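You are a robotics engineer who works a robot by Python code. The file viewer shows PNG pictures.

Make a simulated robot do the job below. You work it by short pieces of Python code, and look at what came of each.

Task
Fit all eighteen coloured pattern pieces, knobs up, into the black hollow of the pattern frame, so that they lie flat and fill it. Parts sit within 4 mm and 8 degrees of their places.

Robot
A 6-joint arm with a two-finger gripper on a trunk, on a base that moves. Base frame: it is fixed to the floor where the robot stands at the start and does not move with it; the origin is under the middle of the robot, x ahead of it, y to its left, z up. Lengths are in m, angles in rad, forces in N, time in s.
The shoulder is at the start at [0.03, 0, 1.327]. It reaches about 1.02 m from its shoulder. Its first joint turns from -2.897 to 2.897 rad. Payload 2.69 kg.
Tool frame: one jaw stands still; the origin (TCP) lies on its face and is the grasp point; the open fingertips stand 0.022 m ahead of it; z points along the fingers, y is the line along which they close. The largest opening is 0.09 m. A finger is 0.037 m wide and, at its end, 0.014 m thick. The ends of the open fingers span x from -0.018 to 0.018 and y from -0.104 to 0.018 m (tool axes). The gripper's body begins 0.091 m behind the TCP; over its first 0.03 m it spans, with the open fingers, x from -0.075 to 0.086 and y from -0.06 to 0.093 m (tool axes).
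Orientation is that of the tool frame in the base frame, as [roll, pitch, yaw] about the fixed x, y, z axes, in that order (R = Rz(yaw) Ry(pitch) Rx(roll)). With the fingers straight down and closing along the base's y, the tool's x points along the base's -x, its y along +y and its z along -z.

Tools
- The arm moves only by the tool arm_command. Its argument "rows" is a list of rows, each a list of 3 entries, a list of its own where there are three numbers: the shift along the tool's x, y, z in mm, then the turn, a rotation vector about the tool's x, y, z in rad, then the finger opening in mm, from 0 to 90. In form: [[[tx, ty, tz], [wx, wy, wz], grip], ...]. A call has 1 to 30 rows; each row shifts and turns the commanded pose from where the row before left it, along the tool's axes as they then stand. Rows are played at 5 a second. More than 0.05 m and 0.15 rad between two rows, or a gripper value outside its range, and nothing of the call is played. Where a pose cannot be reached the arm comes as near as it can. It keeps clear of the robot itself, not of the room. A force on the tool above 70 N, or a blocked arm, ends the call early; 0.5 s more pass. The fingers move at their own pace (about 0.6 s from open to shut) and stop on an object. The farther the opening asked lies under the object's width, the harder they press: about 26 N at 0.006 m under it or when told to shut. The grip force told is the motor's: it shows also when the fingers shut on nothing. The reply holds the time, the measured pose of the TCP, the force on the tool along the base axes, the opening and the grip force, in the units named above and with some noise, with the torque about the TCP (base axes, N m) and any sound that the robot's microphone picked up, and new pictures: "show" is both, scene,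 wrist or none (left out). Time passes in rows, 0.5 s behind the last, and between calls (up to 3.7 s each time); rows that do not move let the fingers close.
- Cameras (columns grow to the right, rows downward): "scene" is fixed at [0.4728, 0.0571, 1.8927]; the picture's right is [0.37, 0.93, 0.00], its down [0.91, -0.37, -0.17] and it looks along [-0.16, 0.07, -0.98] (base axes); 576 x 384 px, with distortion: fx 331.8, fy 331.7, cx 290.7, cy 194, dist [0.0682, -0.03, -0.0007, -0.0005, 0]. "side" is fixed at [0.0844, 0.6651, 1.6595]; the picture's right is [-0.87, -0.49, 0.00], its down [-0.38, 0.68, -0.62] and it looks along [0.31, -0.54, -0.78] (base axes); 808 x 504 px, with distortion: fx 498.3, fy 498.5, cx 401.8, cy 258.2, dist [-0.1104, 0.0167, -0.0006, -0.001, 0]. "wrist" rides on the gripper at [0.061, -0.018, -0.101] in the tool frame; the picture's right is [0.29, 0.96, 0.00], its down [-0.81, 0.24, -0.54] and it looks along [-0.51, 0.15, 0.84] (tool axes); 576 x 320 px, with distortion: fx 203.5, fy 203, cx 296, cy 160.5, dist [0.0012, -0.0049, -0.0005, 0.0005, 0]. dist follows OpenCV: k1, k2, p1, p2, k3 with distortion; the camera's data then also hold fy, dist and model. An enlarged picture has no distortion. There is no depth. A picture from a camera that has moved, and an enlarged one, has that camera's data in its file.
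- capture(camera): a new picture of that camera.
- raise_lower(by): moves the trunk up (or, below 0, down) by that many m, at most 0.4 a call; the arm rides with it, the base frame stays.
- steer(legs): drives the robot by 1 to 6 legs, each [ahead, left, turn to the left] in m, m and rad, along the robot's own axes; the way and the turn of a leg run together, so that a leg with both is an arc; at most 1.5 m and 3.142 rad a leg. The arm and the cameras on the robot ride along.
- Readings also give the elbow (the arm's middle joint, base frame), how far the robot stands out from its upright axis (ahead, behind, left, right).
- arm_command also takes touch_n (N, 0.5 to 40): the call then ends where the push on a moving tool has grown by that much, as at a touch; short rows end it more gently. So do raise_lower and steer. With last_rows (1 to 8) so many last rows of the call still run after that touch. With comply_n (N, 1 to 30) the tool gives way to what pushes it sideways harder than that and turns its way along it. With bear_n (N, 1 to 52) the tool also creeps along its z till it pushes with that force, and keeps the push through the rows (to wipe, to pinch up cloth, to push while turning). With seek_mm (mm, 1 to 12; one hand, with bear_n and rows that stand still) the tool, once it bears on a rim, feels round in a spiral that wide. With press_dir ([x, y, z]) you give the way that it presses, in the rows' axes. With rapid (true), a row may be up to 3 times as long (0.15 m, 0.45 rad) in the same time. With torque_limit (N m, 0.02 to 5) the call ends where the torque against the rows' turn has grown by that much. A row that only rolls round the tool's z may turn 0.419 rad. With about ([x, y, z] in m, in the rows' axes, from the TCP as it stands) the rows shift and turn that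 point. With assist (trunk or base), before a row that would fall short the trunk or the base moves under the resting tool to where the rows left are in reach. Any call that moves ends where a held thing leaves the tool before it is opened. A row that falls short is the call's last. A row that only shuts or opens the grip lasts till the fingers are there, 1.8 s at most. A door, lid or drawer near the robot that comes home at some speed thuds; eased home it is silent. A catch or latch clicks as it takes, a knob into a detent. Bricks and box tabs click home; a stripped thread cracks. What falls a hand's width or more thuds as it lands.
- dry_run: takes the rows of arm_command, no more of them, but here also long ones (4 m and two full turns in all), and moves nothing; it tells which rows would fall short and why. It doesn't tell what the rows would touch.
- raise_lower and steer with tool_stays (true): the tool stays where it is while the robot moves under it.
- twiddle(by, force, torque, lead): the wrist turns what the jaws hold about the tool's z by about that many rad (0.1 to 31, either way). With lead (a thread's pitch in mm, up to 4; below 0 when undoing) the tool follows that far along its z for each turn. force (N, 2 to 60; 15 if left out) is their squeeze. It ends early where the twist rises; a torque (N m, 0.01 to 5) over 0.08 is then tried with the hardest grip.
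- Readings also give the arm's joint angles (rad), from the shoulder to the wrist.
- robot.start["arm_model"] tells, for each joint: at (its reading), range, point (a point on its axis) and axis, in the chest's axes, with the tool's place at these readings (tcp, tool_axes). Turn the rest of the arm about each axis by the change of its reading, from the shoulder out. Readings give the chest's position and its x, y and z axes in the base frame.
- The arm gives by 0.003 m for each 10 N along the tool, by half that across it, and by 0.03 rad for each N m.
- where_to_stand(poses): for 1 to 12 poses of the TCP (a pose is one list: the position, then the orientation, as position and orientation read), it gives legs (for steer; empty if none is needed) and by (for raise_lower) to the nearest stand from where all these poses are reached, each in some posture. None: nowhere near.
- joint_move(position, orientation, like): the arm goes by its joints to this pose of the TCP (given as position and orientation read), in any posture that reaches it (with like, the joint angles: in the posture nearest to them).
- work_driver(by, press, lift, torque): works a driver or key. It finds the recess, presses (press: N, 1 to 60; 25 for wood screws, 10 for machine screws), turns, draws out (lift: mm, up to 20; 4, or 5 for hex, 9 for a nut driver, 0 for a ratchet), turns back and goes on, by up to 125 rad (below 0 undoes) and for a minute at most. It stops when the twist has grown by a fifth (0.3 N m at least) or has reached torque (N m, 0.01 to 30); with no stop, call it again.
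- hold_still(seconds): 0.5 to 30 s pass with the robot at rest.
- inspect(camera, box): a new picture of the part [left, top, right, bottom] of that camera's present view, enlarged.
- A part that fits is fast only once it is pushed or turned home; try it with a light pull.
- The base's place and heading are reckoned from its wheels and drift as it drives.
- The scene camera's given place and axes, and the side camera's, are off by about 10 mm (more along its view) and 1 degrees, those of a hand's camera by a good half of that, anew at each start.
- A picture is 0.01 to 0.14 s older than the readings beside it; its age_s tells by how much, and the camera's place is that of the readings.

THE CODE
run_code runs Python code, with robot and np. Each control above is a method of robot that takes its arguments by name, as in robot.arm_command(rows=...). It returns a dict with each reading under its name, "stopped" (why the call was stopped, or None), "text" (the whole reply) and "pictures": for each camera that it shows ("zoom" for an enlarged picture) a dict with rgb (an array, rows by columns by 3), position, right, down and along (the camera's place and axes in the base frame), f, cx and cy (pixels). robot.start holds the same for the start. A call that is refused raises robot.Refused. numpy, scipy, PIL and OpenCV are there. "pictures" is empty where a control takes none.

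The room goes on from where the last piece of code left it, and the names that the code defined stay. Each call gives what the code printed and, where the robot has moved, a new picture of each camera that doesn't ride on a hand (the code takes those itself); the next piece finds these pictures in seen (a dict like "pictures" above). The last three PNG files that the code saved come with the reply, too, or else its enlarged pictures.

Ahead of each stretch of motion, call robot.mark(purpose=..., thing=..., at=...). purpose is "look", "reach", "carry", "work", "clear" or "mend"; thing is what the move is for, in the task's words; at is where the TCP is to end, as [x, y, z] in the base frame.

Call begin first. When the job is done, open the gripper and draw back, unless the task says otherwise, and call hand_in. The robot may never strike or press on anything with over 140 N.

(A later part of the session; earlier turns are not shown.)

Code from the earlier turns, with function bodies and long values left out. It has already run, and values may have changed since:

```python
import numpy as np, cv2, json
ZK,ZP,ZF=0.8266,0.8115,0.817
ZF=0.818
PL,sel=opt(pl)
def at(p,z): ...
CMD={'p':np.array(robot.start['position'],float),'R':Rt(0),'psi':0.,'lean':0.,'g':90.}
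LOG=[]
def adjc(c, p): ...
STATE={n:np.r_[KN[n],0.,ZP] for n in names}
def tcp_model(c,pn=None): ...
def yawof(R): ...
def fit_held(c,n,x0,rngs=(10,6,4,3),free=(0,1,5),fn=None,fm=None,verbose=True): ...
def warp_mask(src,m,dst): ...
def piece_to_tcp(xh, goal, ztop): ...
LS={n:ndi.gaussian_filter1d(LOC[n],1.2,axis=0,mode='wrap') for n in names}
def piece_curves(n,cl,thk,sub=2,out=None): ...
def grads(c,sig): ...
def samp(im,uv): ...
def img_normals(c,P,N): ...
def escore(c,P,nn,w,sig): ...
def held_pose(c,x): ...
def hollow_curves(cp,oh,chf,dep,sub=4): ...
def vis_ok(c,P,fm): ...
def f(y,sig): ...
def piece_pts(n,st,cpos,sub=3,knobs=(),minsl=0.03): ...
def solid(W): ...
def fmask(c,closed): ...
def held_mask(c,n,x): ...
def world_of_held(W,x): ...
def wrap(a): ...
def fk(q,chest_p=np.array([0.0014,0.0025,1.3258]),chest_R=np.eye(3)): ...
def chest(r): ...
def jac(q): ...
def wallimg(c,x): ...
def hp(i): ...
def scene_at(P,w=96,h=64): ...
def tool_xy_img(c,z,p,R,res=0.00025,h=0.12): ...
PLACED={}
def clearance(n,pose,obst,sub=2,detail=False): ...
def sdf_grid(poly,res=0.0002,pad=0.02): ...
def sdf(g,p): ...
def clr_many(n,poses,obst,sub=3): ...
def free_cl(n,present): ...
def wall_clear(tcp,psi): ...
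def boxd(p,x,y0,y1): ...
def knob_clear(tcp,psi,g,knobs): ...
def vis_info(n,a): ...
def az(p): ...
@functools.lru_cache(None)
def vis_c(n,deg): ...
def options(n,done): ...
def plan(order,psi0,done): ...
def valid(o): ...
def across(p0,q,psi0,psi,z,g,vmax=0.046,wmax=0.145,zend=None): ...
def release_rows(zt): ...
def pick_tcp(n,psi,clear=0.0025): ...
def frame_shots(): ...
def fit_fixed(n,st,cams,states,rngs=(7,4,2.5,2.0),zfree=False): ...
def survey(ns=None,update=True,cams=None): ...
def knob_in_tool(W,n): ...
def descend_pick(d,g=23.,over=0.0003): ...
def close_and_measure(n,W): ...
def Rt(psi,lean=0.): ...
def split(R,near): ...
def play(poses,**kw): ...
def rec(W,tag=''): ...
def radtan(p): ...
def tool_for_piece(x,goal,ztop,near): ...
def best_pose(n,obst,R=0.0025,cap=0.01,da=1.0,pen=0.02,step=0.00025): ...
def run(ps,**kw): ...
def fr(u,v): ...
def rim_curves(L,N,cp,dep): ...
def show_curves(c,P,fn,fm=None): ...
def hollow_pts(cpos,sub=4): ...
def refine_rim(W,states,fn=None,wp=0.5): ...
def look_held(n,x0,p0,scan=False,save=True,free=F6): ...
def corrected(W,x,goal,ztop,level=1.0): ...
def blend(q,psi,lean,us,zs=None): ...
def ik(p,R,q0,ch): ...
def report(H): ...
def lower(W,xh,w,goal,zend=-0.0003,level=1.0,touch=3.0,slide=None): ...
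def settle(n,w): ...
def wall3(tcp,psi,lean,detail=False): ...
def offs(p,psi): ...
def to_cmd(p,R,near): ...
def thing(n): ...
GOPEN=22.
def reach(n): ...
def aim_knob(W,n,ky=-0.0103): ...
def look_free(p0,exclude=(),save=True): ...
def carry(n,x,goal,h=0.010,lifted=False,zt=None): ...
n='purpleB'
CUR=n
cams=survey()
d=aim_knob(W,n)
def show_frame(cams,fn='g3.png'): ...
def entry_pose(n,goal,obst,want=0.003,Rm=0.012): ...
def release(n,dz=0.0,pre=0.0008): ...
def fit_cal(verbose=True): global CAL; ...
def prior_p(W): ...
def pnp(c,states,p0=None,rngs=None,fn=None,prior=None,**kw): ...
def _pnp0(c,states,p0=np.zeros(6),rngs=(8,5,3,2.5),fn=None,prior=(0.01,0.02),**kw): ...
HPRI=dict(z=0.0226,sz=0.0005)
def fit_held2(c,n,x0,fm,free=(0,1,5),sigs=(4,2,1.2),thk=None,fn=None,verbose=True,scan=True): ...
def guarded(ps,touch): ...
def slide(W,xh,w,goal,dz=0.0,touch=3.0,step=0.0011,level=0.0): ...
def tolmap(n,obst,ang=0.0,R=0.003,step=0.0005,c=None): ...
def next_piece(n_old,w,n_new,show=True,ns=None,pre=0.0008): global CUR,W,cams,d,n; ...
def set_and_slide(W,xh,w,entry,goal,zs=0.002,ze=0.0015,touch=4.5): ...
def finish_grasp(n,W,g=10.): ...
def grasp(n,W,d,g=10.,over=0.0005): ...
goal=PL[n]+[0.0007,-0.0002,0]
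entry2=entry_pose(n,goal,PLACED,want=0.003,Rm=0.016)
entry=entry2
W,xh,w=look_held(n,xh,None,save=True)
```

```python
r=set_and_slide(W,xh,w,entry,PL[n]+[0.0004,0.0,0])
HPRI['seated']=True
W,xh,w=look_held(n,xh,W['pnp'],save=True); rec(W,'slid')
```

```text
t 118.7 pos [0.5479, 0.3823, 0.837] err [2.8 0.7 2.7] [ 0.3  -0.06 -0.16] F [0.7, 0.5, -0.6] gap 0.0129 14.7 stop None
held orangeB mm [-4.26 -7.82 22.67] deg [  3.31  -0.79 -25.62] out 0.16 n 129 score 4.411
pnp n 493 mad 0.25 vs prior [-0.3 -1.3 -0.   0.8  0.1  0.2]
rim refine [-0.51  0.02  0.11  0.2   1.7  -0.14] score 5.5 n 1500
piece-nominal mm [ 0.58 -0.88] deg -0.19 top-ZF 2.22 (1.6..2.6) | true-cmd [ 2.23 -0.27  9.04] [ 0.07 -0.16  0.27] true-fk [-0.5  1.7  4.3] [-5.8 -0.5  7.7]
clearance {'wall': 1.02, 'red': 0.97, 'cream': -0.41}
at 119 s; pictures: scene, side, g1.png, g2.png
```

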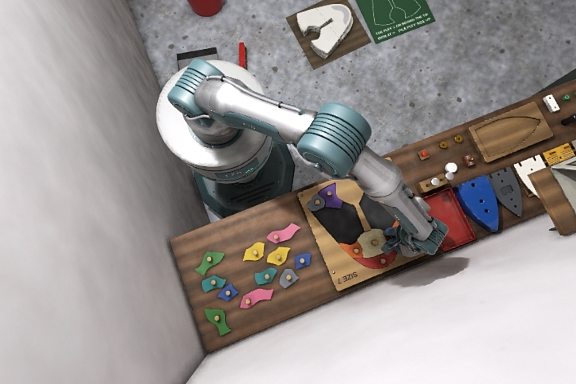

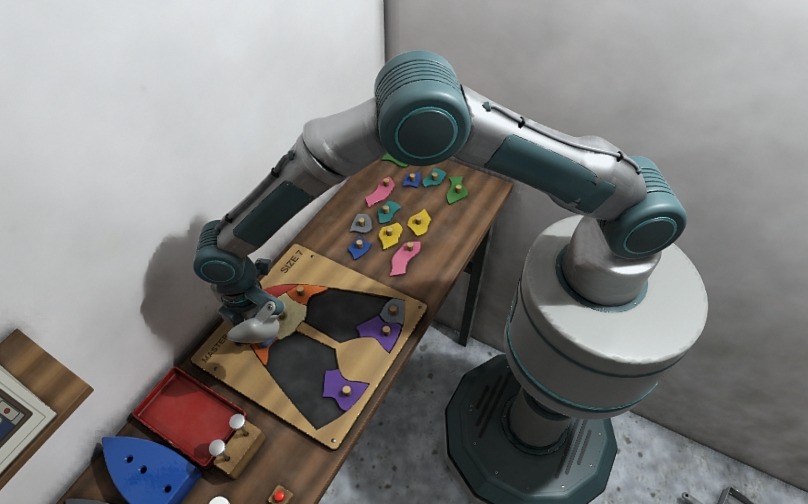

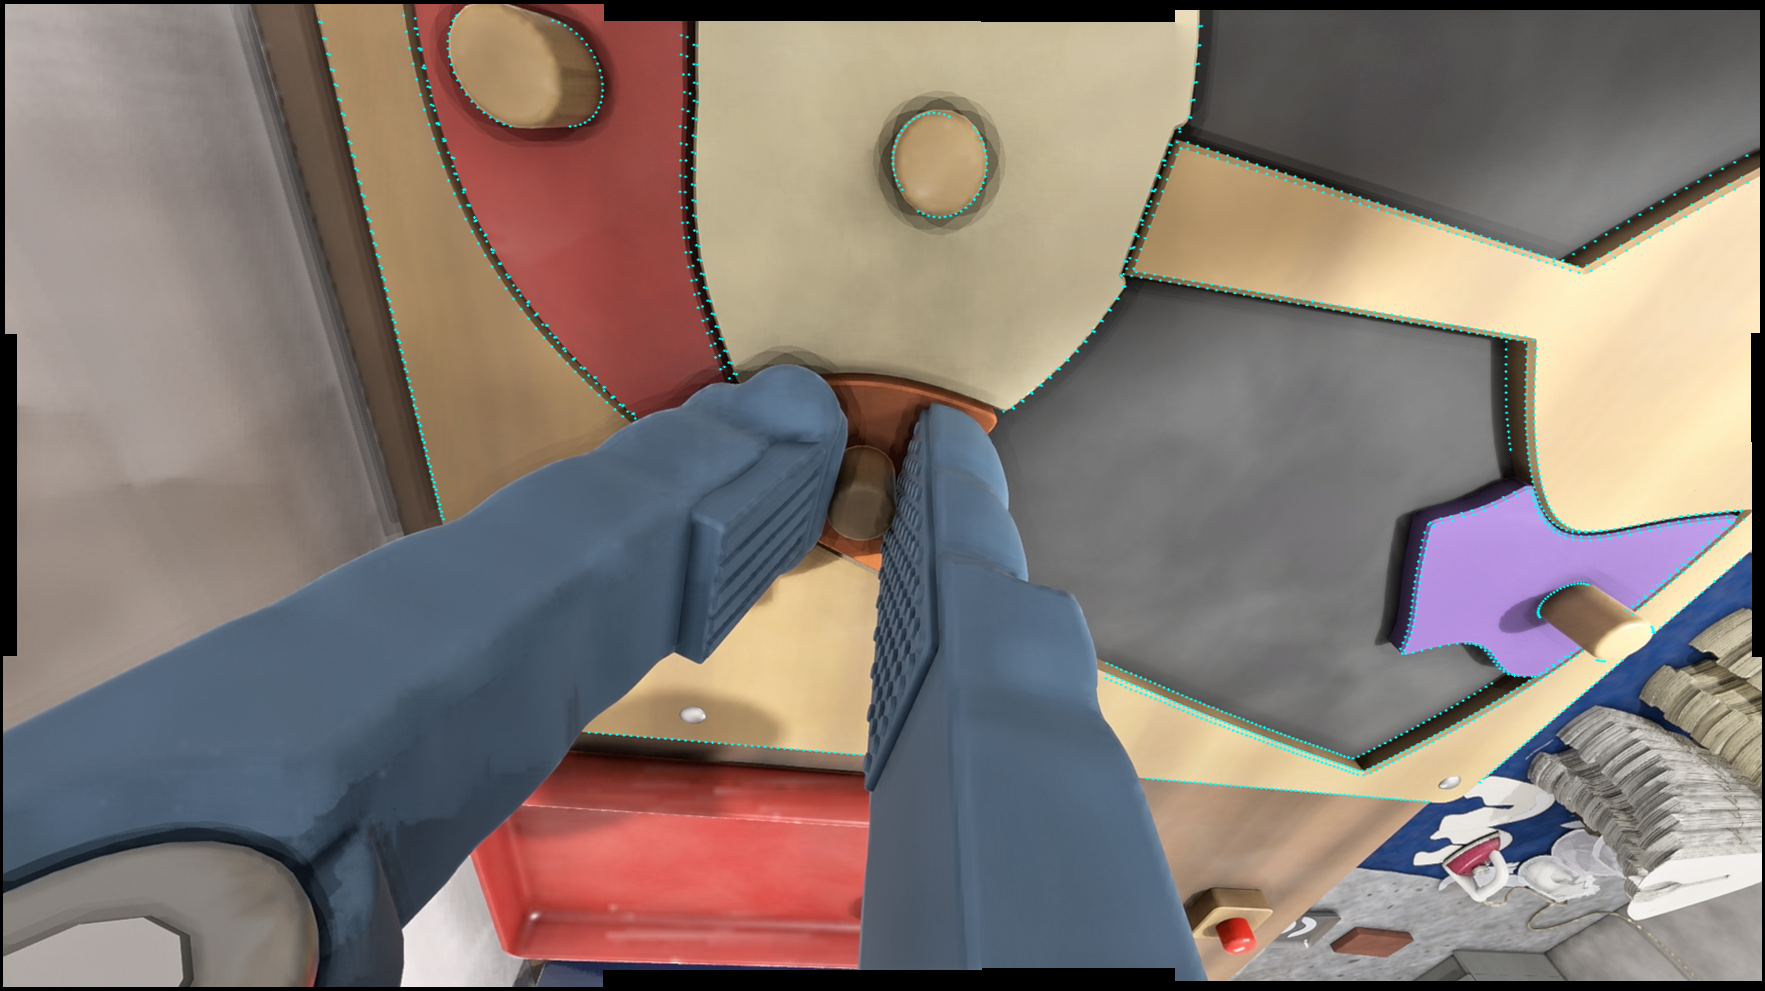

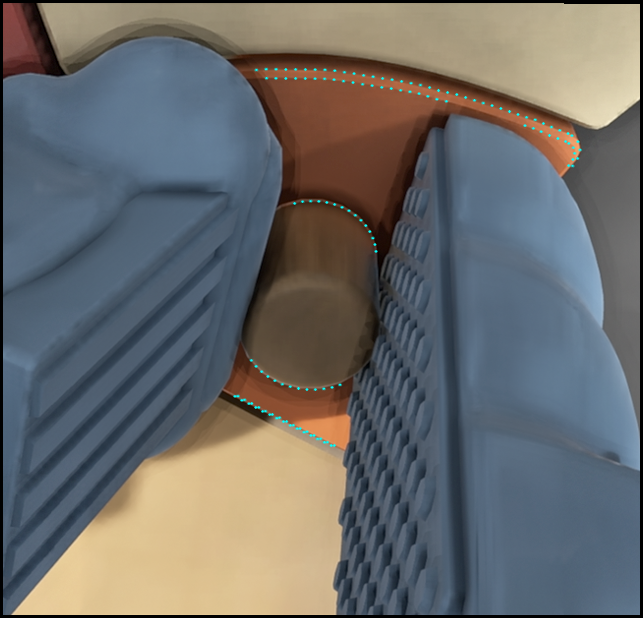

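```python
def release(n,dz=0.0,pre=0.0008,dxy=(0,0)):
    psi=CMD['psi']; ln=CMD['lean']; y=CMD['R'][:,1]*[1,1,0]
    p=CMD['p']-[0,0,max(dz,0)]+y*pre+np.r_[dxy,0]; a=p+y*0.0018+[0,0,0.002]
    ps=[[p,psi,ln,CMD['g']],[p,psi,ln,18.],[a,psi,ln,18.],[a+[0,0,0.010],psi,ln,18.],[a+[0,0,0.024],psi,ln,18.]]
    robot.mark(purpose='clear',thing=thing(n),at=[float(v) for v in ps[-1][0]])
    return play(ps)
def next_piece(n_old,w,n_new,show=True,ns=None,pre=0.0008,dxy=(0,0)):
    global n,CUR,W,d,cams
    w=np.array(w,float); w[:2]+=dxy
    settle(n_old,w); release(n_old,w[3]-ZF-0.0003,pre,dxy); HPRI.update(z=0.0226,sz=0.0005,seated=False)
    n=CUR=n_new; reach(n); cams=survey(ns)
    W=look_free(None,save=False); rec(W,'hoverpick'); d=aim_knob(W,n)
    if show: show_frame(cams)
next_piece('orangeB',w,'blueB',pre=0.0,dxy=(0.0002,0.0004))
tolmap('blueB',PLACED)
```

```text
t 120.7 pos [0.5493, 0.3836, 0.8582] err [ 5.8  1.4 -0.1] [ 0.08  0.08 -0.17] F [-0.1, -1.1, 0.2] gap 0.0178 0.1 stop None
rows 18 wall 32.7 every row is in reach
t 125.2 pos [0.5168, -0.1568, 0.8442] err [ 2.9  1.1 -1.1] [ 0.39  0.22 -0.22] F [-1.3, 0.2, -0.2] gap 0.022 0.2 stop None
greyA    off [-0.63 -1.05] -0.16 moved [0.01 0.01] -0.02 z -0.20 [0.71, 0.94]
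purpleA  off [0.73 0.5 ] 0.45 moved [0.   0.01] -0.03 z -0.09 [0.87, 0.74]
red      off [ 0.81 -0.27] -0.62 moved [0.07 0.05] -0.35 z 0.22 [0.37, 0.66]
purpleB  off [-0.7   0.34] 0.13 moved [-0.01 -0.  ] 0.0 z -0.30 [0.91, 0.92]
cream    off [ 0.12 -0.37] 0.08 moved [-0.05 -0.09] 0.11 z -0.44 [0.86, 0.99]
orangeA  off [ 0.26 -0.34] 0.24 moved [-0.01 -0.01] 0.17 z -0.21 [0.51, 0.69]
orangeB  off [ 2.16 -0.67] -0.53 moved [ 1.38 -0.19] -0.34 z -0.63 [0.75, 0.56]
pnp n 638 mad 0.37 vs prior [-3.   1.1 -1.2  0.3 -0.6  1.3]
true-cmd [4.22 0.52 6.44] [0.21 0.07 0.2 ] true-fk [1.72 2.21 7.23] [-5.6 -0.4  5.4]
to go [ -1.47  -0.59 -17.28] tilt [-2.98 -0.02]
   y: -3.0 -2.5 -2.0 -1.5 -1.0 -0.5  0.0  0.5  1.0  1.5  2.0  2.5  3.0
-3.0   3.8  3.3  2.8  2.3  1.8  1.3  0.8  0.3 -0.2    .    .    .    .
-2.5   3.7  3.2  2.7  2.2  1.7  1.2  0.7  0.2 -0.3    .    .    .    .
-2.0   3.3  3.1  2.7  2.2  1.7  1.2  0.7  0.2 -0.3    .    .    .    .
-1.5   2.8  2.7  2.5  2.2  1.7  1.2  0.7  0.2 -0.3    .    .    .    .
-1.0   2.3  2.2  2.0  1.9  1.7  1.2  0.7  0.2 -0.3    .    .    .    .
-0.5   1.9  1.7  1.6  1.4  1.2  1.0  0.7  0.2 -0.3    .    .    .    .
 0.0   1.4  1.2  1.1  0.9  0.7  0.5  0.3  0.1 -0.3    .    .    .    .
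 0.5   0.9  0.8  0.6  0.4  0.3  0.1 -0.1 -0.4    .    .    .    .    .
 1.0   0.4  0.3  0.1 -0.0 -0.2 -0.4    .    .    .    .    .    .    .
 1.5  -0.0 -0.2 -0.3    .    .    .    .    .    .    .    .    .    .
 2.0     .    .    .    .    .    .    .    .    .    .    .    .    .
 2.5     .    .    .    .    .    .    .    .    .    .    .    .    .
 3.0     .    .    .    .    .    .    .    .    .    .    .    .    .
at 125 s; pictures: scene, side, g3.png
```

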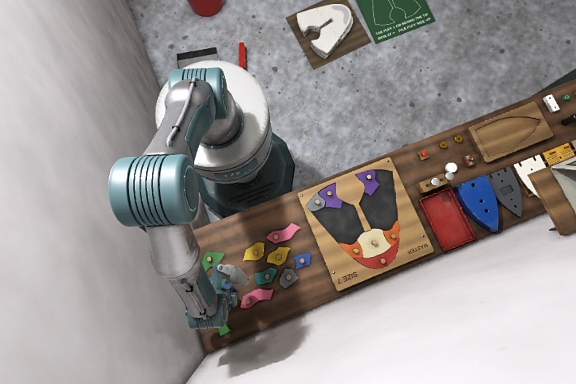

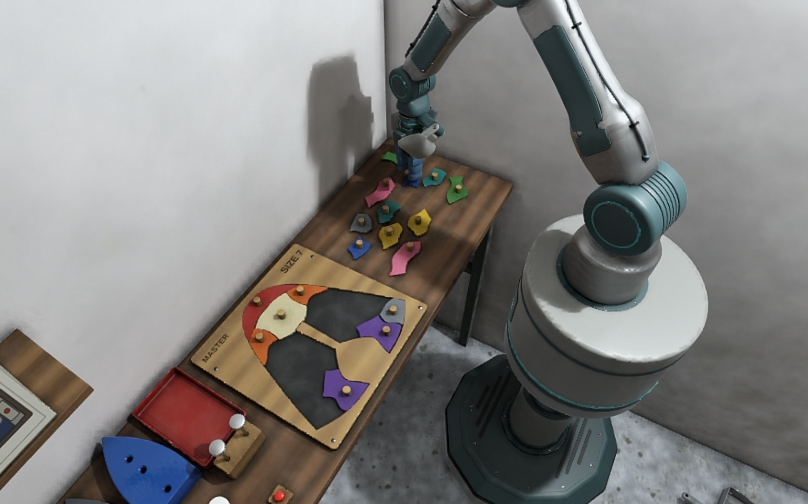

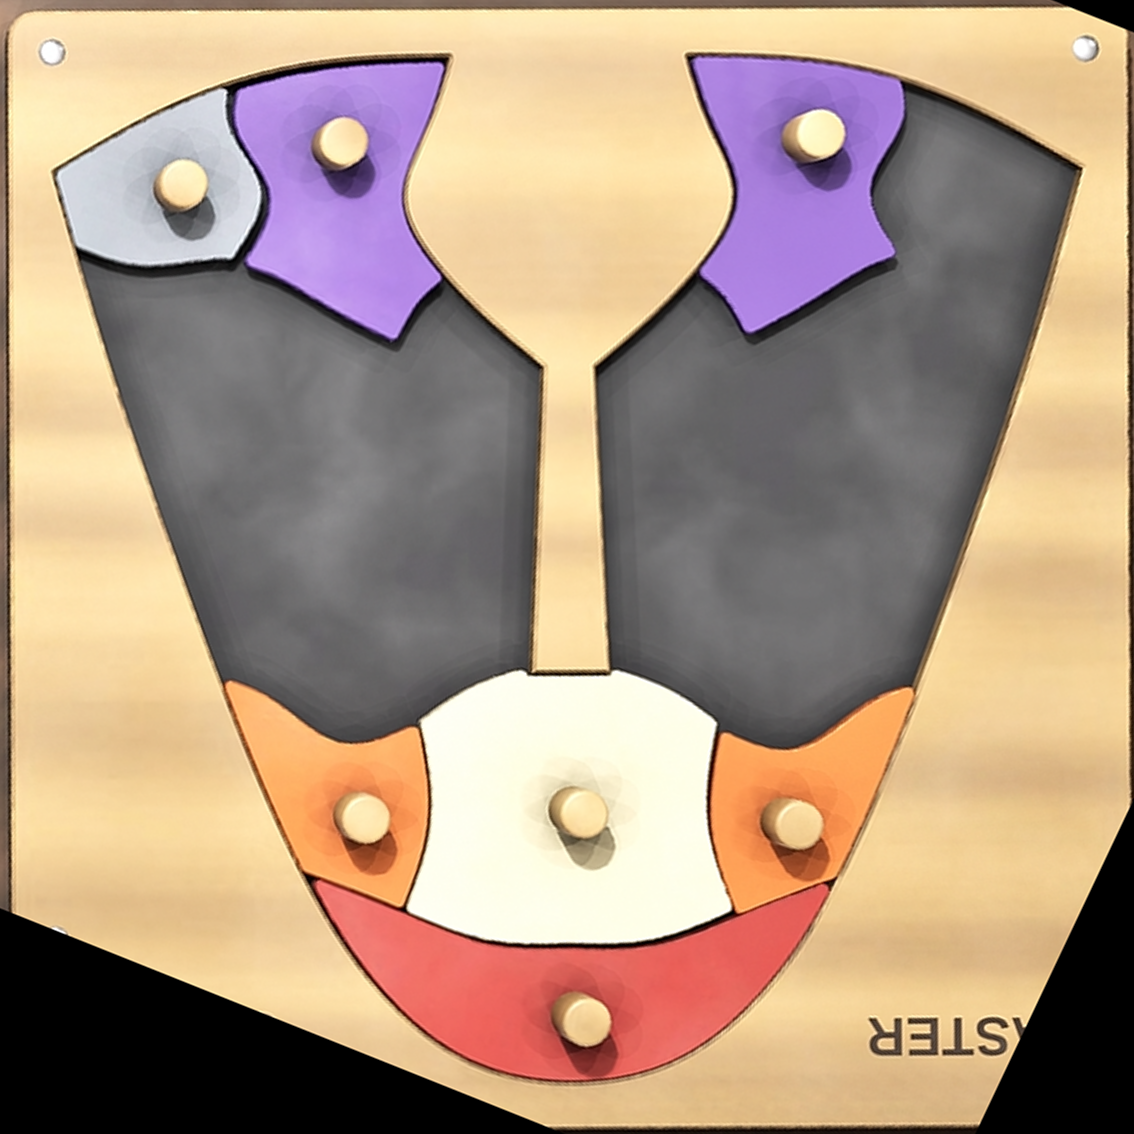

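```python
def release(n,dz=0.0,pre=0.0008,dxy=(0,0)):
    psi=CMD['psi']; ln=CMD['lean']; y=CMD['R'][:,1]*[1,1,0]; er,et=radtan(CMD['p'])
    p=CMD['p']-[0,0,max(dz,0)]+y*pre+np.r_[dxy,0]; a=p+y*0.0024-er*0.0008+[0,0,0.0015]; b=a-er*0.0008
    ps=[[p,psi,ln,CMD['g']],[p,psi,ln,20.],[a,psi,ln,20.],[b+[0,0,0.010],psi,ln,20.],[b+[0,0,0.0245],psi,ln,20.]]
    robot.mark(purpose='clear',thing=thing(n),at=[float(v) for v in ps[-1][0]])
    return play(ps)
print(radtan(CMD['p']))
W,xh,w=grasp(n,W,d)
assert 0.012<LOG[-1]['finger_gap']<0.0145
goal=PL[n]+[0.0004,0.0002,0]
entry=entry_pose(n,goal,PLACED,want=0.0035)
def tame(x):
    x=x.copy(); x[2]=0.0228+0.3*(x[2]-0.0228); x[3]=np.radians(3.2)+0.4*(x[3]-np.radians(2.8)); x[4]*=0.6; return x
xh=tame(xh)
carry(n,xh,entry,h=0.011)
W,xh,w=look_held(n,xh,None,save=True); rec(W,'hover')
print('to entry',((entry-w[:3])[:2]*1000).round(2))
```

```text
(array([ 0.9507, -0.3102,  0.    ]), array([0.3102, 0.9507, 0.    ]))
t 127.0 pos [0.5157, -0.1574, 0.8284] err [3.3 1.1 2.5] [ 0.44  0.19 -0.22] F [0.2, 0.3, 1.7] gap 0.022 0.1 stop stopped in row 6: the force on the tool changed by as much as was asked; the commanded pose now lies on the row's line, as far along as the tool got
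pnp n 531 mad 0.33 vs prior [-4.   2.  -1.1  0.7 -1.7  0.6]
true-cmd [4.78 1.19 7.57] [0.19 0.11 0.18] true-fk [3.03 2.72 7.55] [-6.2 -1.6  5.4]
to go [-0.55 -0.66 -0.05] tilt [-3.    0.02]
t 127.7 pos [0.5154, -0.1557, 0.8285] err [3.  2.8 1.6] [ 0.39 -0.17 -0.17] F [-0.3, -0.6, 1.7] gap 0.0131 14.9 stop None
held blueB mm [ 0.7  -8.66 21.96] deg [  4.7   -0.69 -65.81] out 0.24 n 214 score 4.376
pnp n 516 mad 0.33 vs prior [-4.   1.6 -0.7  0.8 -0.9 -0.4]
rim refine [-0.19 -0.15  0.01 -0.95  0.74  0.38] score 4.72 n 1112
piece-nominal mm [  34.08 -450.95] deg -72.0 top-ZF -5.3 (-6.2..-4.4) | true-cmd [4.16 1.39 8.15] [ 0.19 -0.19  0.15] true-fk [2.9 2.6 7. ] [-5.2 -0.9  6.7]
on table: moved [-1.69  0.89] -0.78 z 1.2
entry [-3. -3.] 0.0 clear 3.55 goal clear -0.11
rows 18 wall 43.4 every row is in reach
t 132.2 pos [0.4836, 0.283, 0.8444] err [5.2 0.4 3. ] [ 0.22 -0.06 -0.46] F [-0.7, -0.8, 0.6] gap 0.0131 15.1 stop None
held blueB mm [ 0.65 -8.68 22.11] deg [  4.66  -1.16 -65.77] out 0.23 n 201 score 4.623
pnp n 749 mad 0.39 vs prior [-2.  -0.2  0.3 -0.1  1.6 -0.2]
rim refine [-0.15 -0.08  0.01 -0.19  0.69 -1.31] score 5.23 n 2198
piece-nominal mm [ 0.02 -3.03] deg -0.11 top-ZF 10.76 (10.4..11.2) | true-cmd [ 5.35 -0.19 10.03] [ 0.28 -0.27  0.  ] true-fk [-0.4  1.5  4.9] [-2.1 -2.2  9.3]
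clearance {'wall': 3.67, 'cream': 1.36, 'orangeA': 4.34}
to entry [-2.62  0.23]
at 132 s; pictures: scene, side, g1.png, g2.png
```

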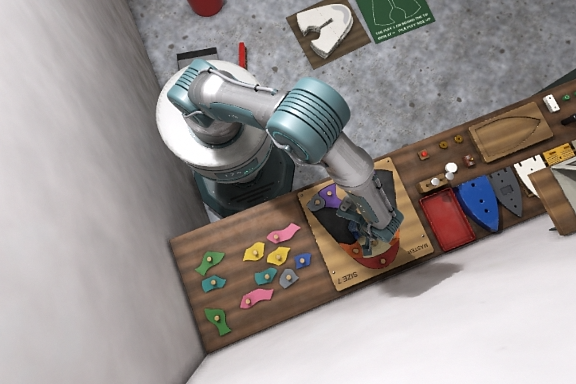

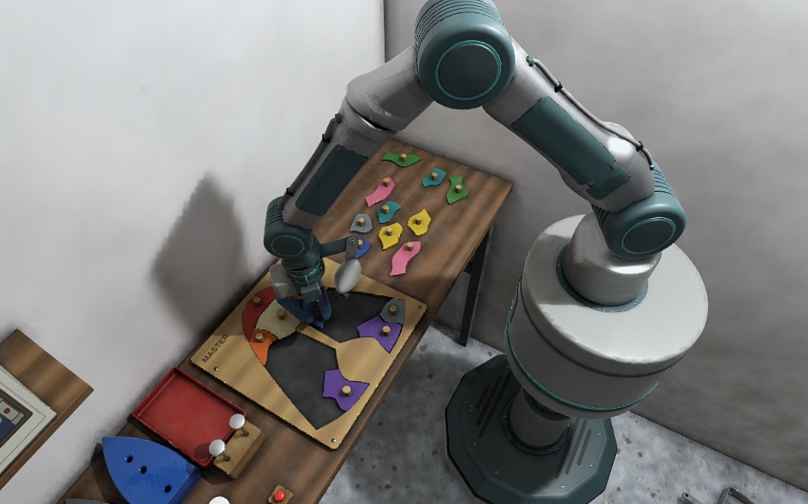

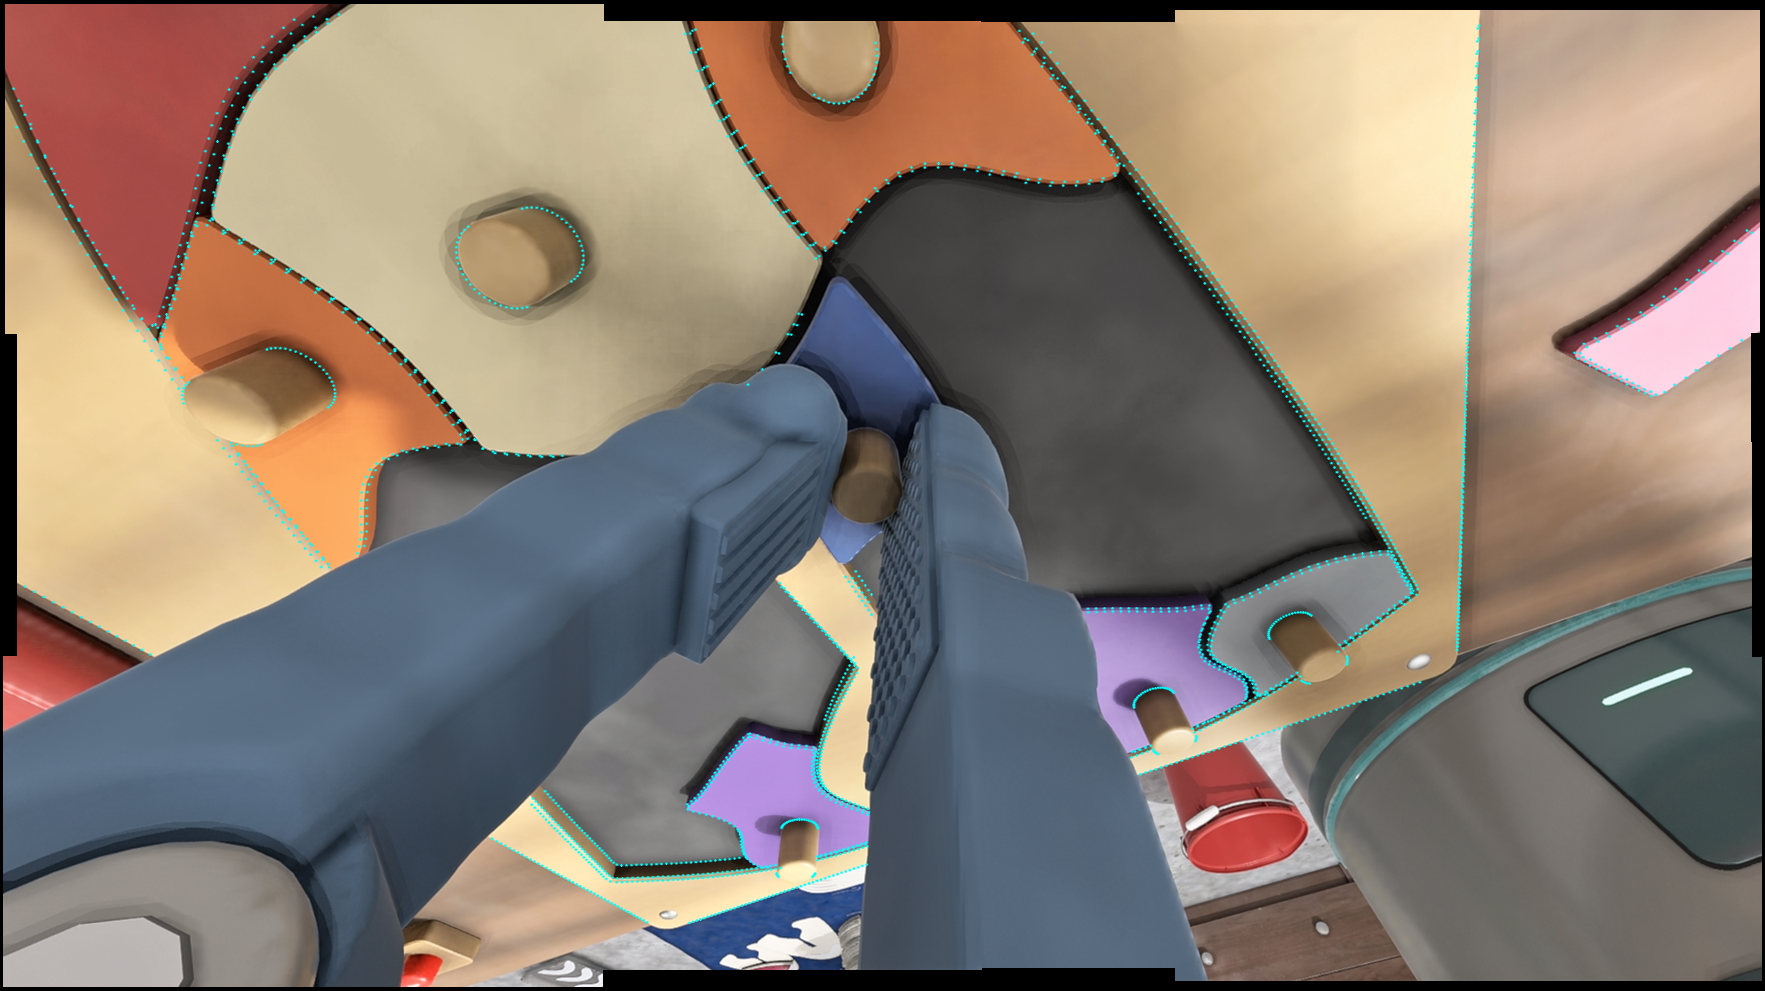

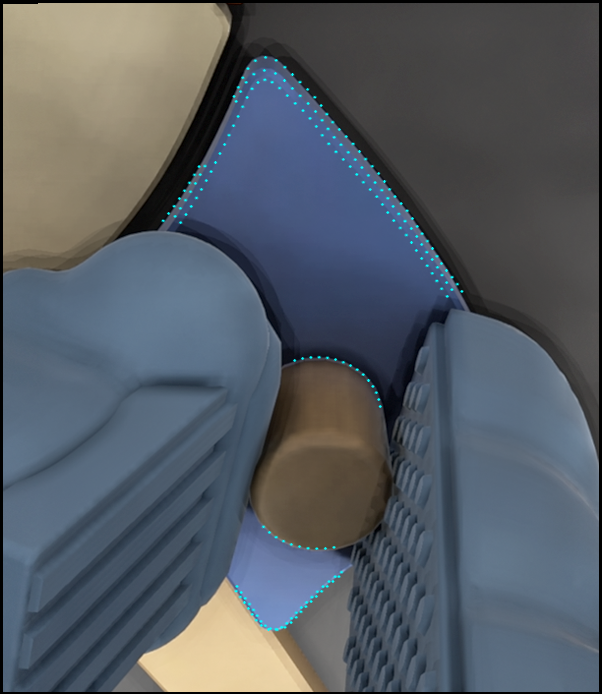

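```python
STATE['red']=np.r_[PL['red']+[0.0009,-0.00027,np.radians(-0.62)],ZF]; PLACED['red']=STATE['red']
entry=PL[n]+[-0.001,-0.0028,0]
r=set_and_slide(W,xh,w,entry,PL[n]+[0.0005,0.0,0],zs=0.0022,ze=0.0016)
HPRI['seated']=True
W,xh,w=look_held(n,xh,W['pnp'],save=True); rec(W,'slid')
```

```text
t 133.9 pos [0.4823, 0.2869, 0.8347] err [3.5 0.9 2.4] [ 0.23  0.03 -0.58] F [-0.5, -1.1, -1.0] gap 0.0131 14.3 stop None
held blueB mm [ 1.14 -8.45 21.41] deg [  3.82  -0.33 -66.88] out 0.35 n 156 score 4.07
pnp n 692 mad 0.31 vs prior [-1.8 -0.4 -0.3  0.8  1.9  0.5]
rim refine [ 0.32 -0.45 -0.01 -1.28 -0.84  0.07] score 5.25 n 2099
piece-nominal mm [-1.2   0.13] deg -1.22 top-ZF 2.72 (2.3..3.1) | true-cmd [ 3.45  0.42 10.44] [ 0.24 -0.17 -0.13] true-fk [0.1 0.7 5.2] [-2.2 -2.2  6.9]
clearance {'wall': 0.28, 'cream': 1.45, 'orangeA': 6.28}
at 134 s; pictures: scene, side, g1.png, g2.png
```

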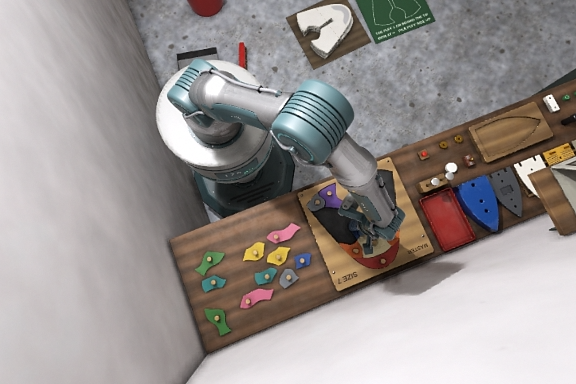

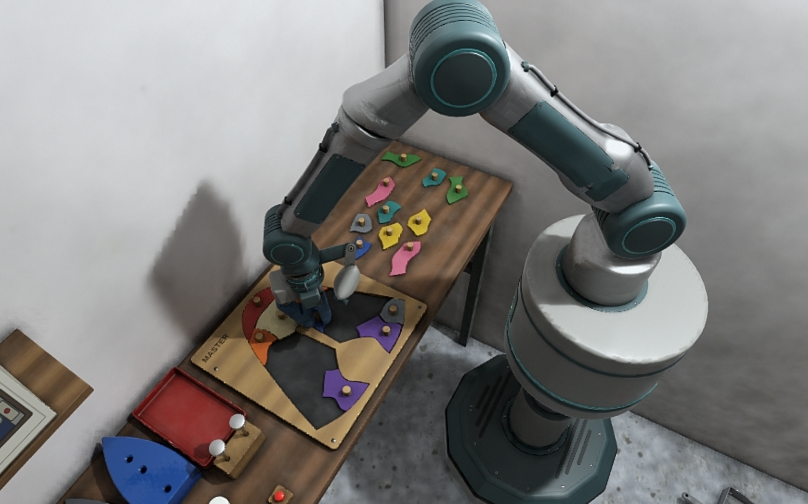

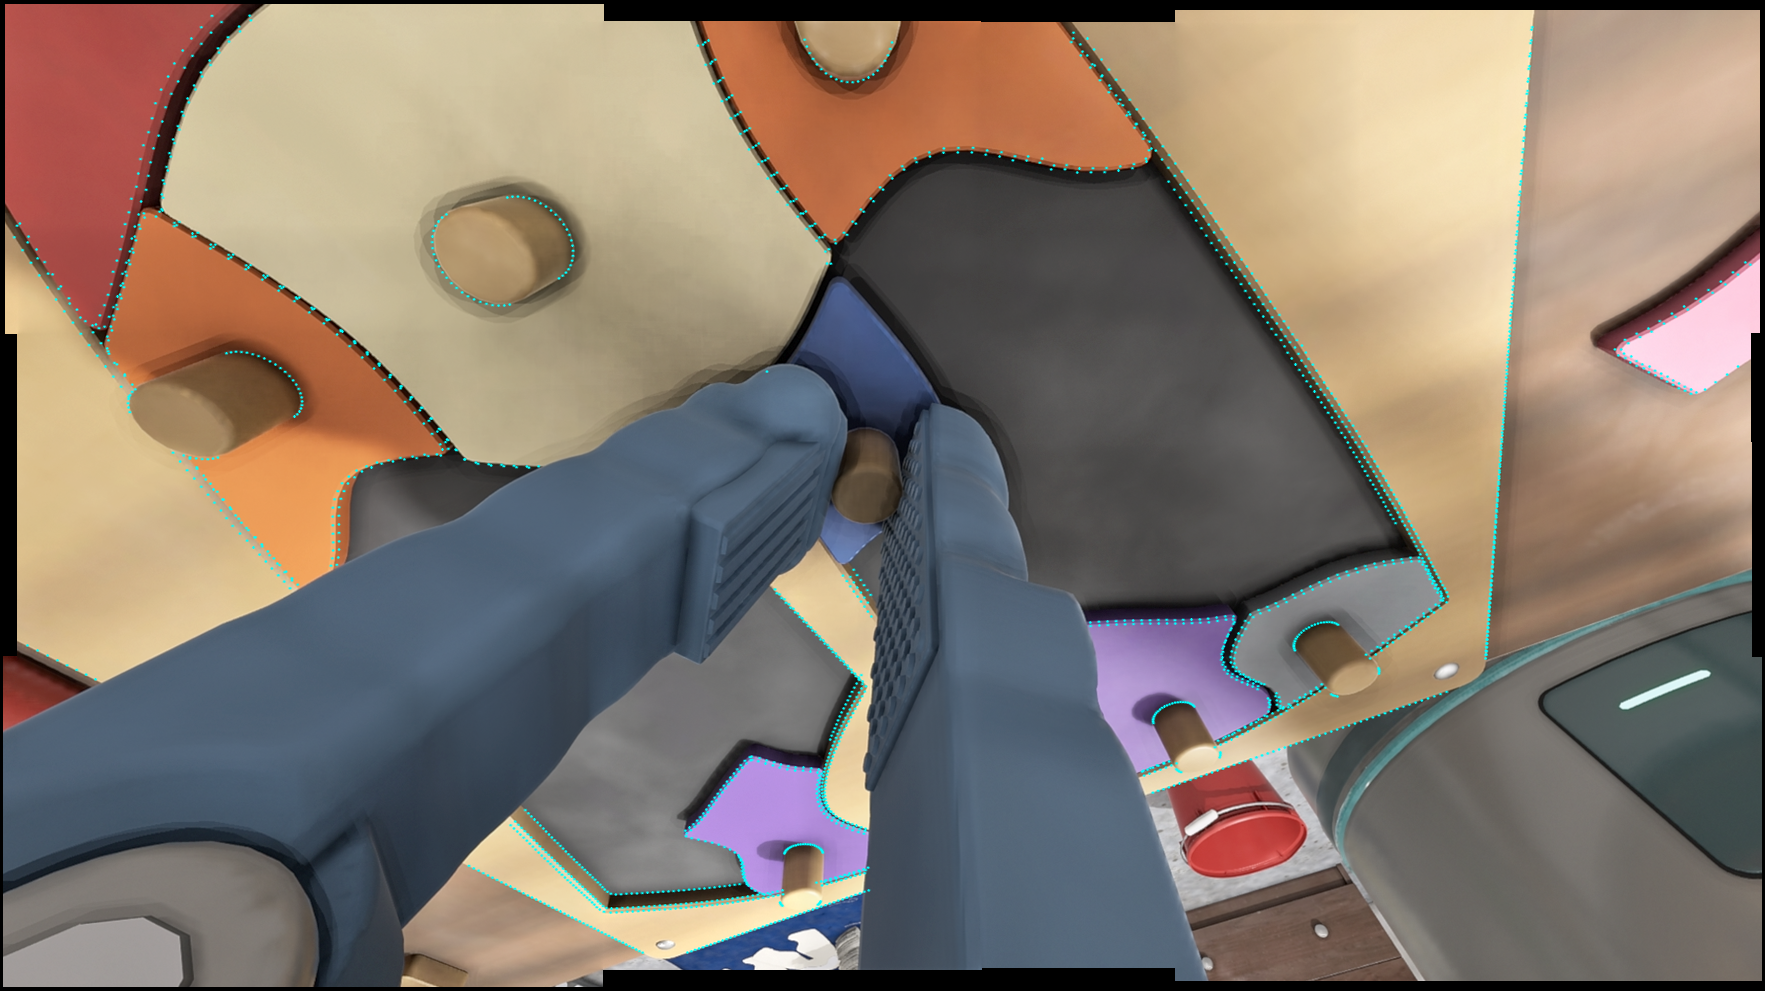

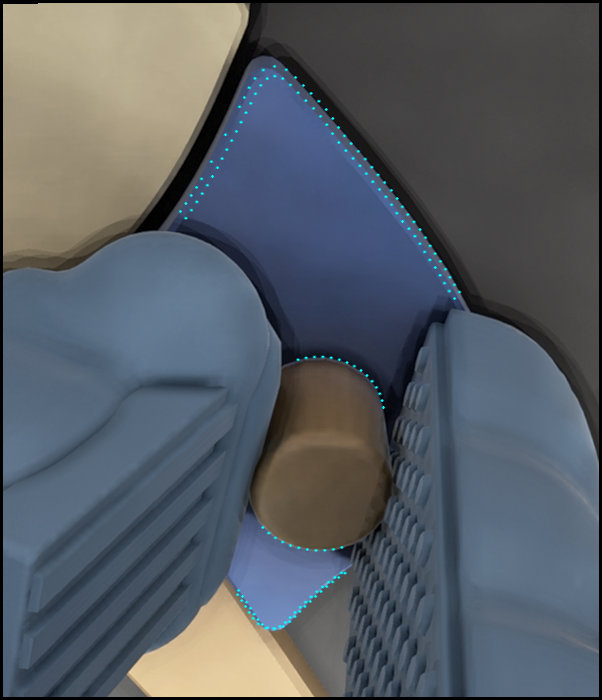

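```python
def pose_with(W,n,x):
    w=world_of_held(W,x); t,Rp=held_pose(adjc(W,W['pnp']),x); zb=(at(LS[n][::6],0)@Rp.T+t)[:,2]-ZF
    print('with kept in-hand pose: off',((w[:2]-PL[n][:2])*1000).round(2),'deg',np.degrees(wrap(w[2]-PL[n][2])).round(2),'top-ZF %.2f (%.1f..%.1f)'%((w[3]-ZF)*1000,zb.min()*1000,zb.max()*1000),clearance(n,w,PLACED,detail=True))
    return w
xh=np.r_[0.00065,-0.00868,0.02211,np.radians([4.66,-1.16,-65.77])]
w=pose_with(W,n,xh)
print(CMD['R'][:,1])
```

```text
with kept in-hand pose: off [-1.43  0.59] deg -0.13 top-ZF 1.99 (1.9..2.0) {'wall': 0.09, 'cream': 1.22, 'orangeA': 6.65}
[-0.6802 -0.7277  0.088 ]
at 134 s; pictures: none, as the robot has not moved
```

```python
next_piece('blueB',w,'blueA',pre=0.0,dxy=(0.0016,-0.0003))
tolmap('blueA',PLACED)
```

```text
t 135.8 pos [0.4817, 0.2833, 0.8579] err [4.3 0.2 1.3] [ 0.1   0.15 -0.12] F [0.1, 0.2, -0.1] gap 0.0199 0.0 stop None
rows 11 wall 90.4 every row is in reach
t 138.4 pos [0.5117, 0.0871, 0.8485] err [3.2 0.5 3.2] [ 0.1   0.13 -0.14] F [-0.4, 1.3, -0.2] gap 0.022 0.0 stop None
greyA    off [-0.64 -1.04] -0.14 moved [-0.01  0.01] 0.02 z -0.20 [0.69, 0.94]
purpleA  off [0.71 0.49] 0.45 moved [-0.02 -0.01] 0.0 z -0.12 [0.86, 0.75]
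red      off [ 0.84 -0.27] -0.56 moved [-0.06  0.  ] 0.06 z -0.04 [0.36, 0.66]
purpleB  off [-0.69  0.35] 0.13 moved [0.01 0.01] 0.0 z -0.32 [0.91, 0.93]
cream    off [ 0.42 -0.12] 0.22 moved [0.3  0.25] 0.14 z -0.45 [0.86, 0.99]
orangeA  off [ 0.25 -0.33] 0.26 moved [-0.01  0.01] 0.02 z -0.24 [0.49, 0.68]
orangeB  off [ 2.17 -0.7 ] -0.56 moved [ 0.01 -0.03] -0.03 z -0.63 [0.75, 0.55]
blueB    off [0.83 0.55] 0.07 moved [0.67 0.27] 0.2 z -0.43 [0.79, 0.73]
pnp n 853 mad 0.33 vs prior [-2.3 -0.5 -0.9 -0.  -1.1 -0. ]
true-cmd [ 3.14 -0.32 10.35] [ 0.07 -0.09  0.23] true-fk [0.82 1.64 5.93] [-3.7 -3.2  6.2]
to go [ -0.37   0.35 -21.18] tilt [-2.86  0.17]
   y: -3.0 -2.5 -2.0 -1.5 -1.0 -0.5  0.0  0.5  1.0  1.5  2.0  2.5  3.0
-3.0     .    .    .    . -0.4  0.1  0.6  1.1  1.6  2.1  2.6  3.1  3.6
-2.5     .    .    .    . -0.4  0.1  0.6  1.1  1.6  2.1  2.6  3.1  3.6
-2.0     .    .    .    . -0.4  0.1  0.6  1.1  1.6  2.1  2.6  3.1  3.6
-1.5     .    .    .    . -0.4  0.1  0.5  1.0  1.5  2.0  2.5  3.0  3.3
-1.0     .    .    .    .    .  0.0  0.5  1.0  1.5  2.0  2.5  2.7  2.8
-0.5     .    .    .    .    . -0.0  0.5  1.0  1.5  1.9  2.1  2.2  2.3
 0.0     .    .    .    .    . -0.0  0.5  1.0  1.3  1.4  1.6  1.7  1.9
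 0.5     .    .    .    .    . -0.0  0.5  0.7  0.8  1.0  1.1  1.2  1.4
 1.0     .    .    .    .    . -0.2  0.1  0.2  0.3  0.5  0.6  0.8  0.9
 1.5     .    .    .    .    .    . -0.4 -0.3 -0.1  0.0  0.1  0.3  0.4
 2.0     .    .    .    .    .    .    .    .    .    . -0.3 -0.2 -0.1
 2.5     .    .    .    .    .    .    .    .    .    .    .    .    .
 3.0     .    .    .    .    .    .    .    .    .    .    .    .    .
at 138 s; pictures: scene, side, g3.png
```

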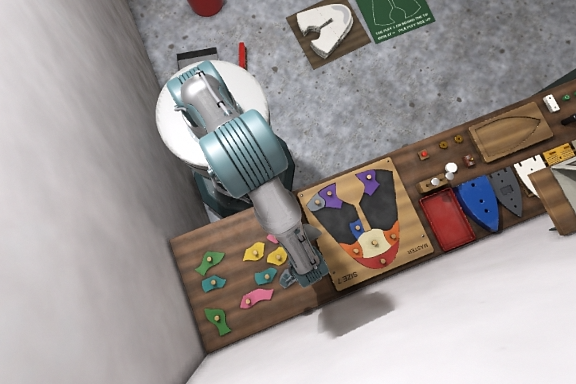

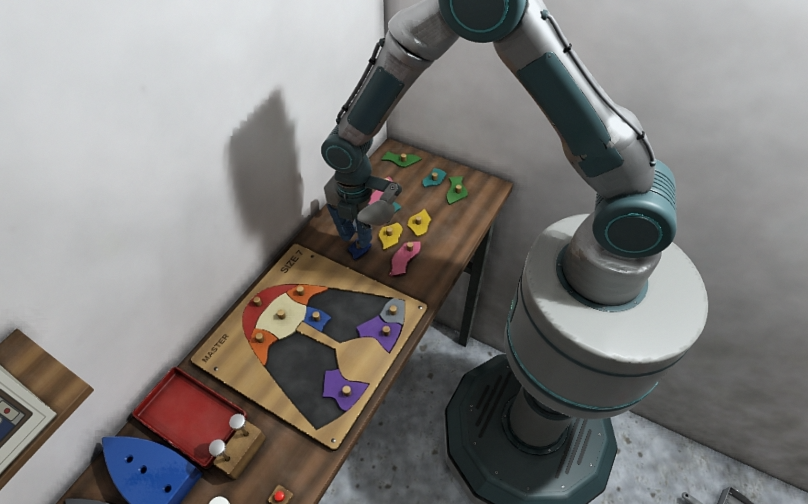

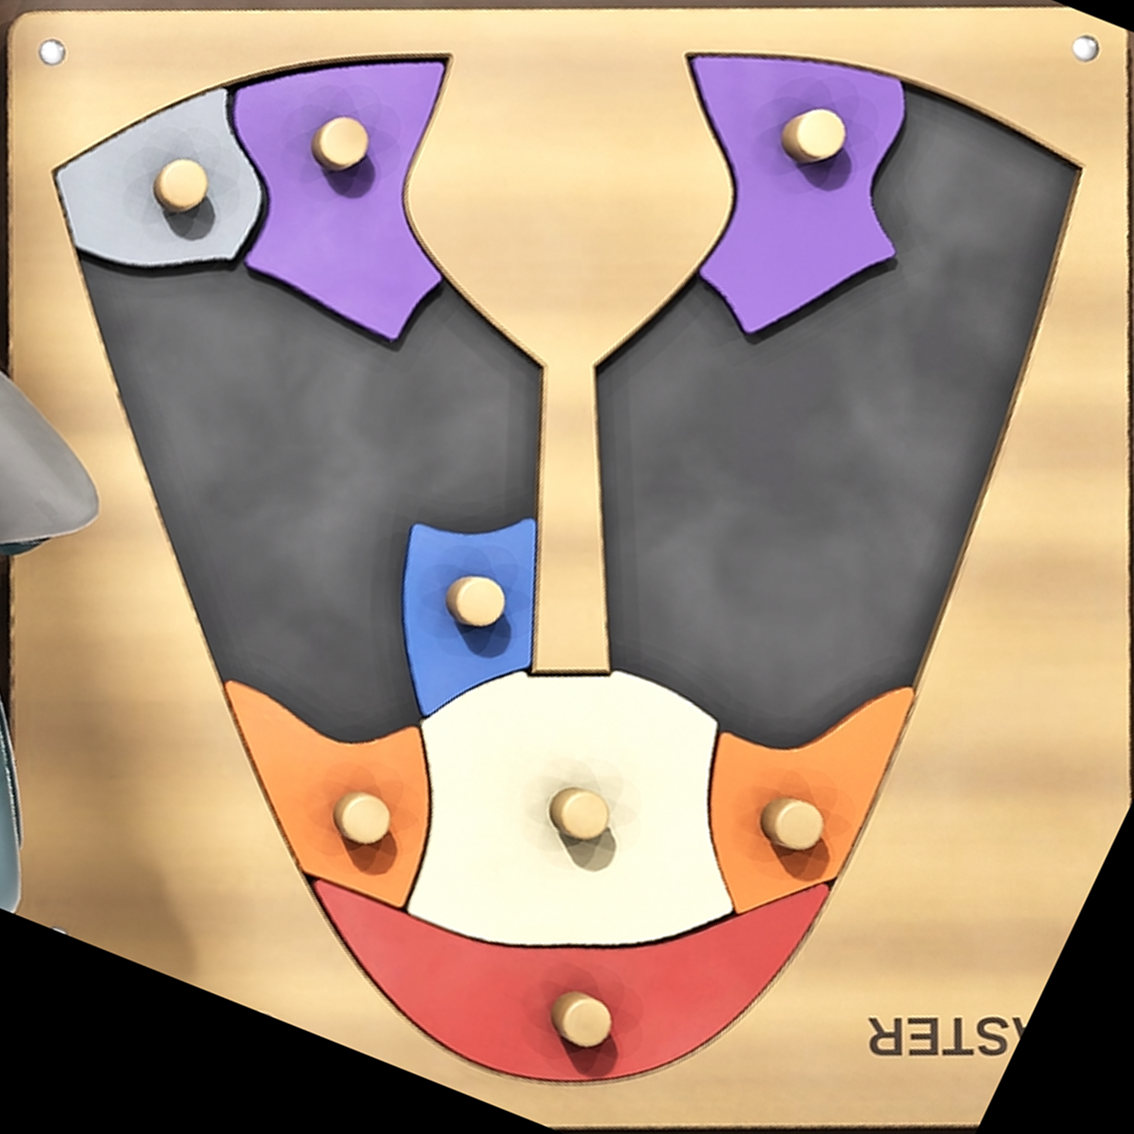

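```python
W,xh,w=grasp(n,W,d,over=0.0001)
assert 0.012<LOG[-1]['finger_gap']<0.0145
goal=PL[n]+[0.0010,-0.0002,0]
entry=entry_pose(n,goal,PLACED,want=0.003)
xh=tame(xh)
carry(n,xh,entry,h=0.011)
W,xh,w=look_held(n,xh,None,save=True); rec(W,'hover')
print('to entry',((entry-w[:3])[:2]*1000).round(2))
```

```text
t 140.3 pos [0.5115, 0.0863, 0.8278] err [ 3.3 -0.7  3.8] [ 0.22  0.14 -0.14] F [1.2, -0.4, 0.6] gap 0.022 0.2 stop stopped in row 6: the force on the tool changed by as much as was asked; the commanded pose now lies on the row's line, as far along as the tool got
pnp n 733 mad 0.33 vs prior [-2.1 -0.2 -0.2 -0.6  0.1  0.5]
true-cmd [ 3.31 -0.97 10.1 ] [ 0.09 -0.11  0.24] true-fk [0.19 2.18 5.58] [-3.6 -1.8  6.4]
to go [-0.18  0.65 -0.24] tilt [-2.83  0.15]
t 141.1 pos [0.5125, 0.0868, 0.8285] err [ 4.3 -0.2  3.9] [-0.14  0.22 -0.15] F [0.1, 1.2, 3.0] gap 0.0131 14.7 stop None
held blueA mm [ 0.19 -8.63 21.92] deg [  4.63  -1.19 -95.35] out 0.28 n 219 score 4.446
pnp n 723 mad 0.32 vs prior [-2.7 -0.6 -0.6 -0.3 -1.7  0.2]
rim refine [-0.24  0.09  0.12 -0.24  0.28  0.55] score 5.41 n 1754
piece-nominal mm [  30.6  -264.87] deg 83.41 top-ZF -5.41 (-6.3..-4.6) | true-cmd [ 4.1  -0.25 10.38] [-0.03  0.14  0.17] true-fk [1.3 2.2 5.6] [-3.3 -2.9  5.4]
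on table: moved [-0.72 -0.31] -0.34 z 1.09
entry [-2.5  3. ] 0.0 clear 3.24 goal clear -0.03
rows 19 wall 88.2 every row is in reach
t 145.2 pos [0.4886, 0.3633, 0.8444] err [4.7 1.6 3. ] [ 0.34  0.06 -0.13] F [0.0, 0.0, -0.4] gap 0.0127 14.1 stop None
held blueA mm [-0.23 -8.56 22.39] deg [  4.39  -1.53 -95.45] out 0.33 n 218 score 4.511
pnp n 492 mad 0.14 vs prior [-0.5 -2.4  0.1  1.4 -0.  -0.4]
rim refine [ 0.13  0.03 -0.    0.08 -0.52 -0.1 ] score 5.02 n 1443
piece-nominal mm [0.58 6.15] deg 0.03 top-ZF 9.69 (9.2..10.4) | true-cmd [4.27 3.19 9.28] [0.16 0.17 0.28] true-fk [0.1 2.5 3.9] [-6.3  3.8  7.1]
clearance {'wall': 6.61, 'cream': 2.26, 'orangeB': 6.16}
to entry [-2.08 -3.35]
at 145 s; pictures: scene, side, g1.png, g2.png
```

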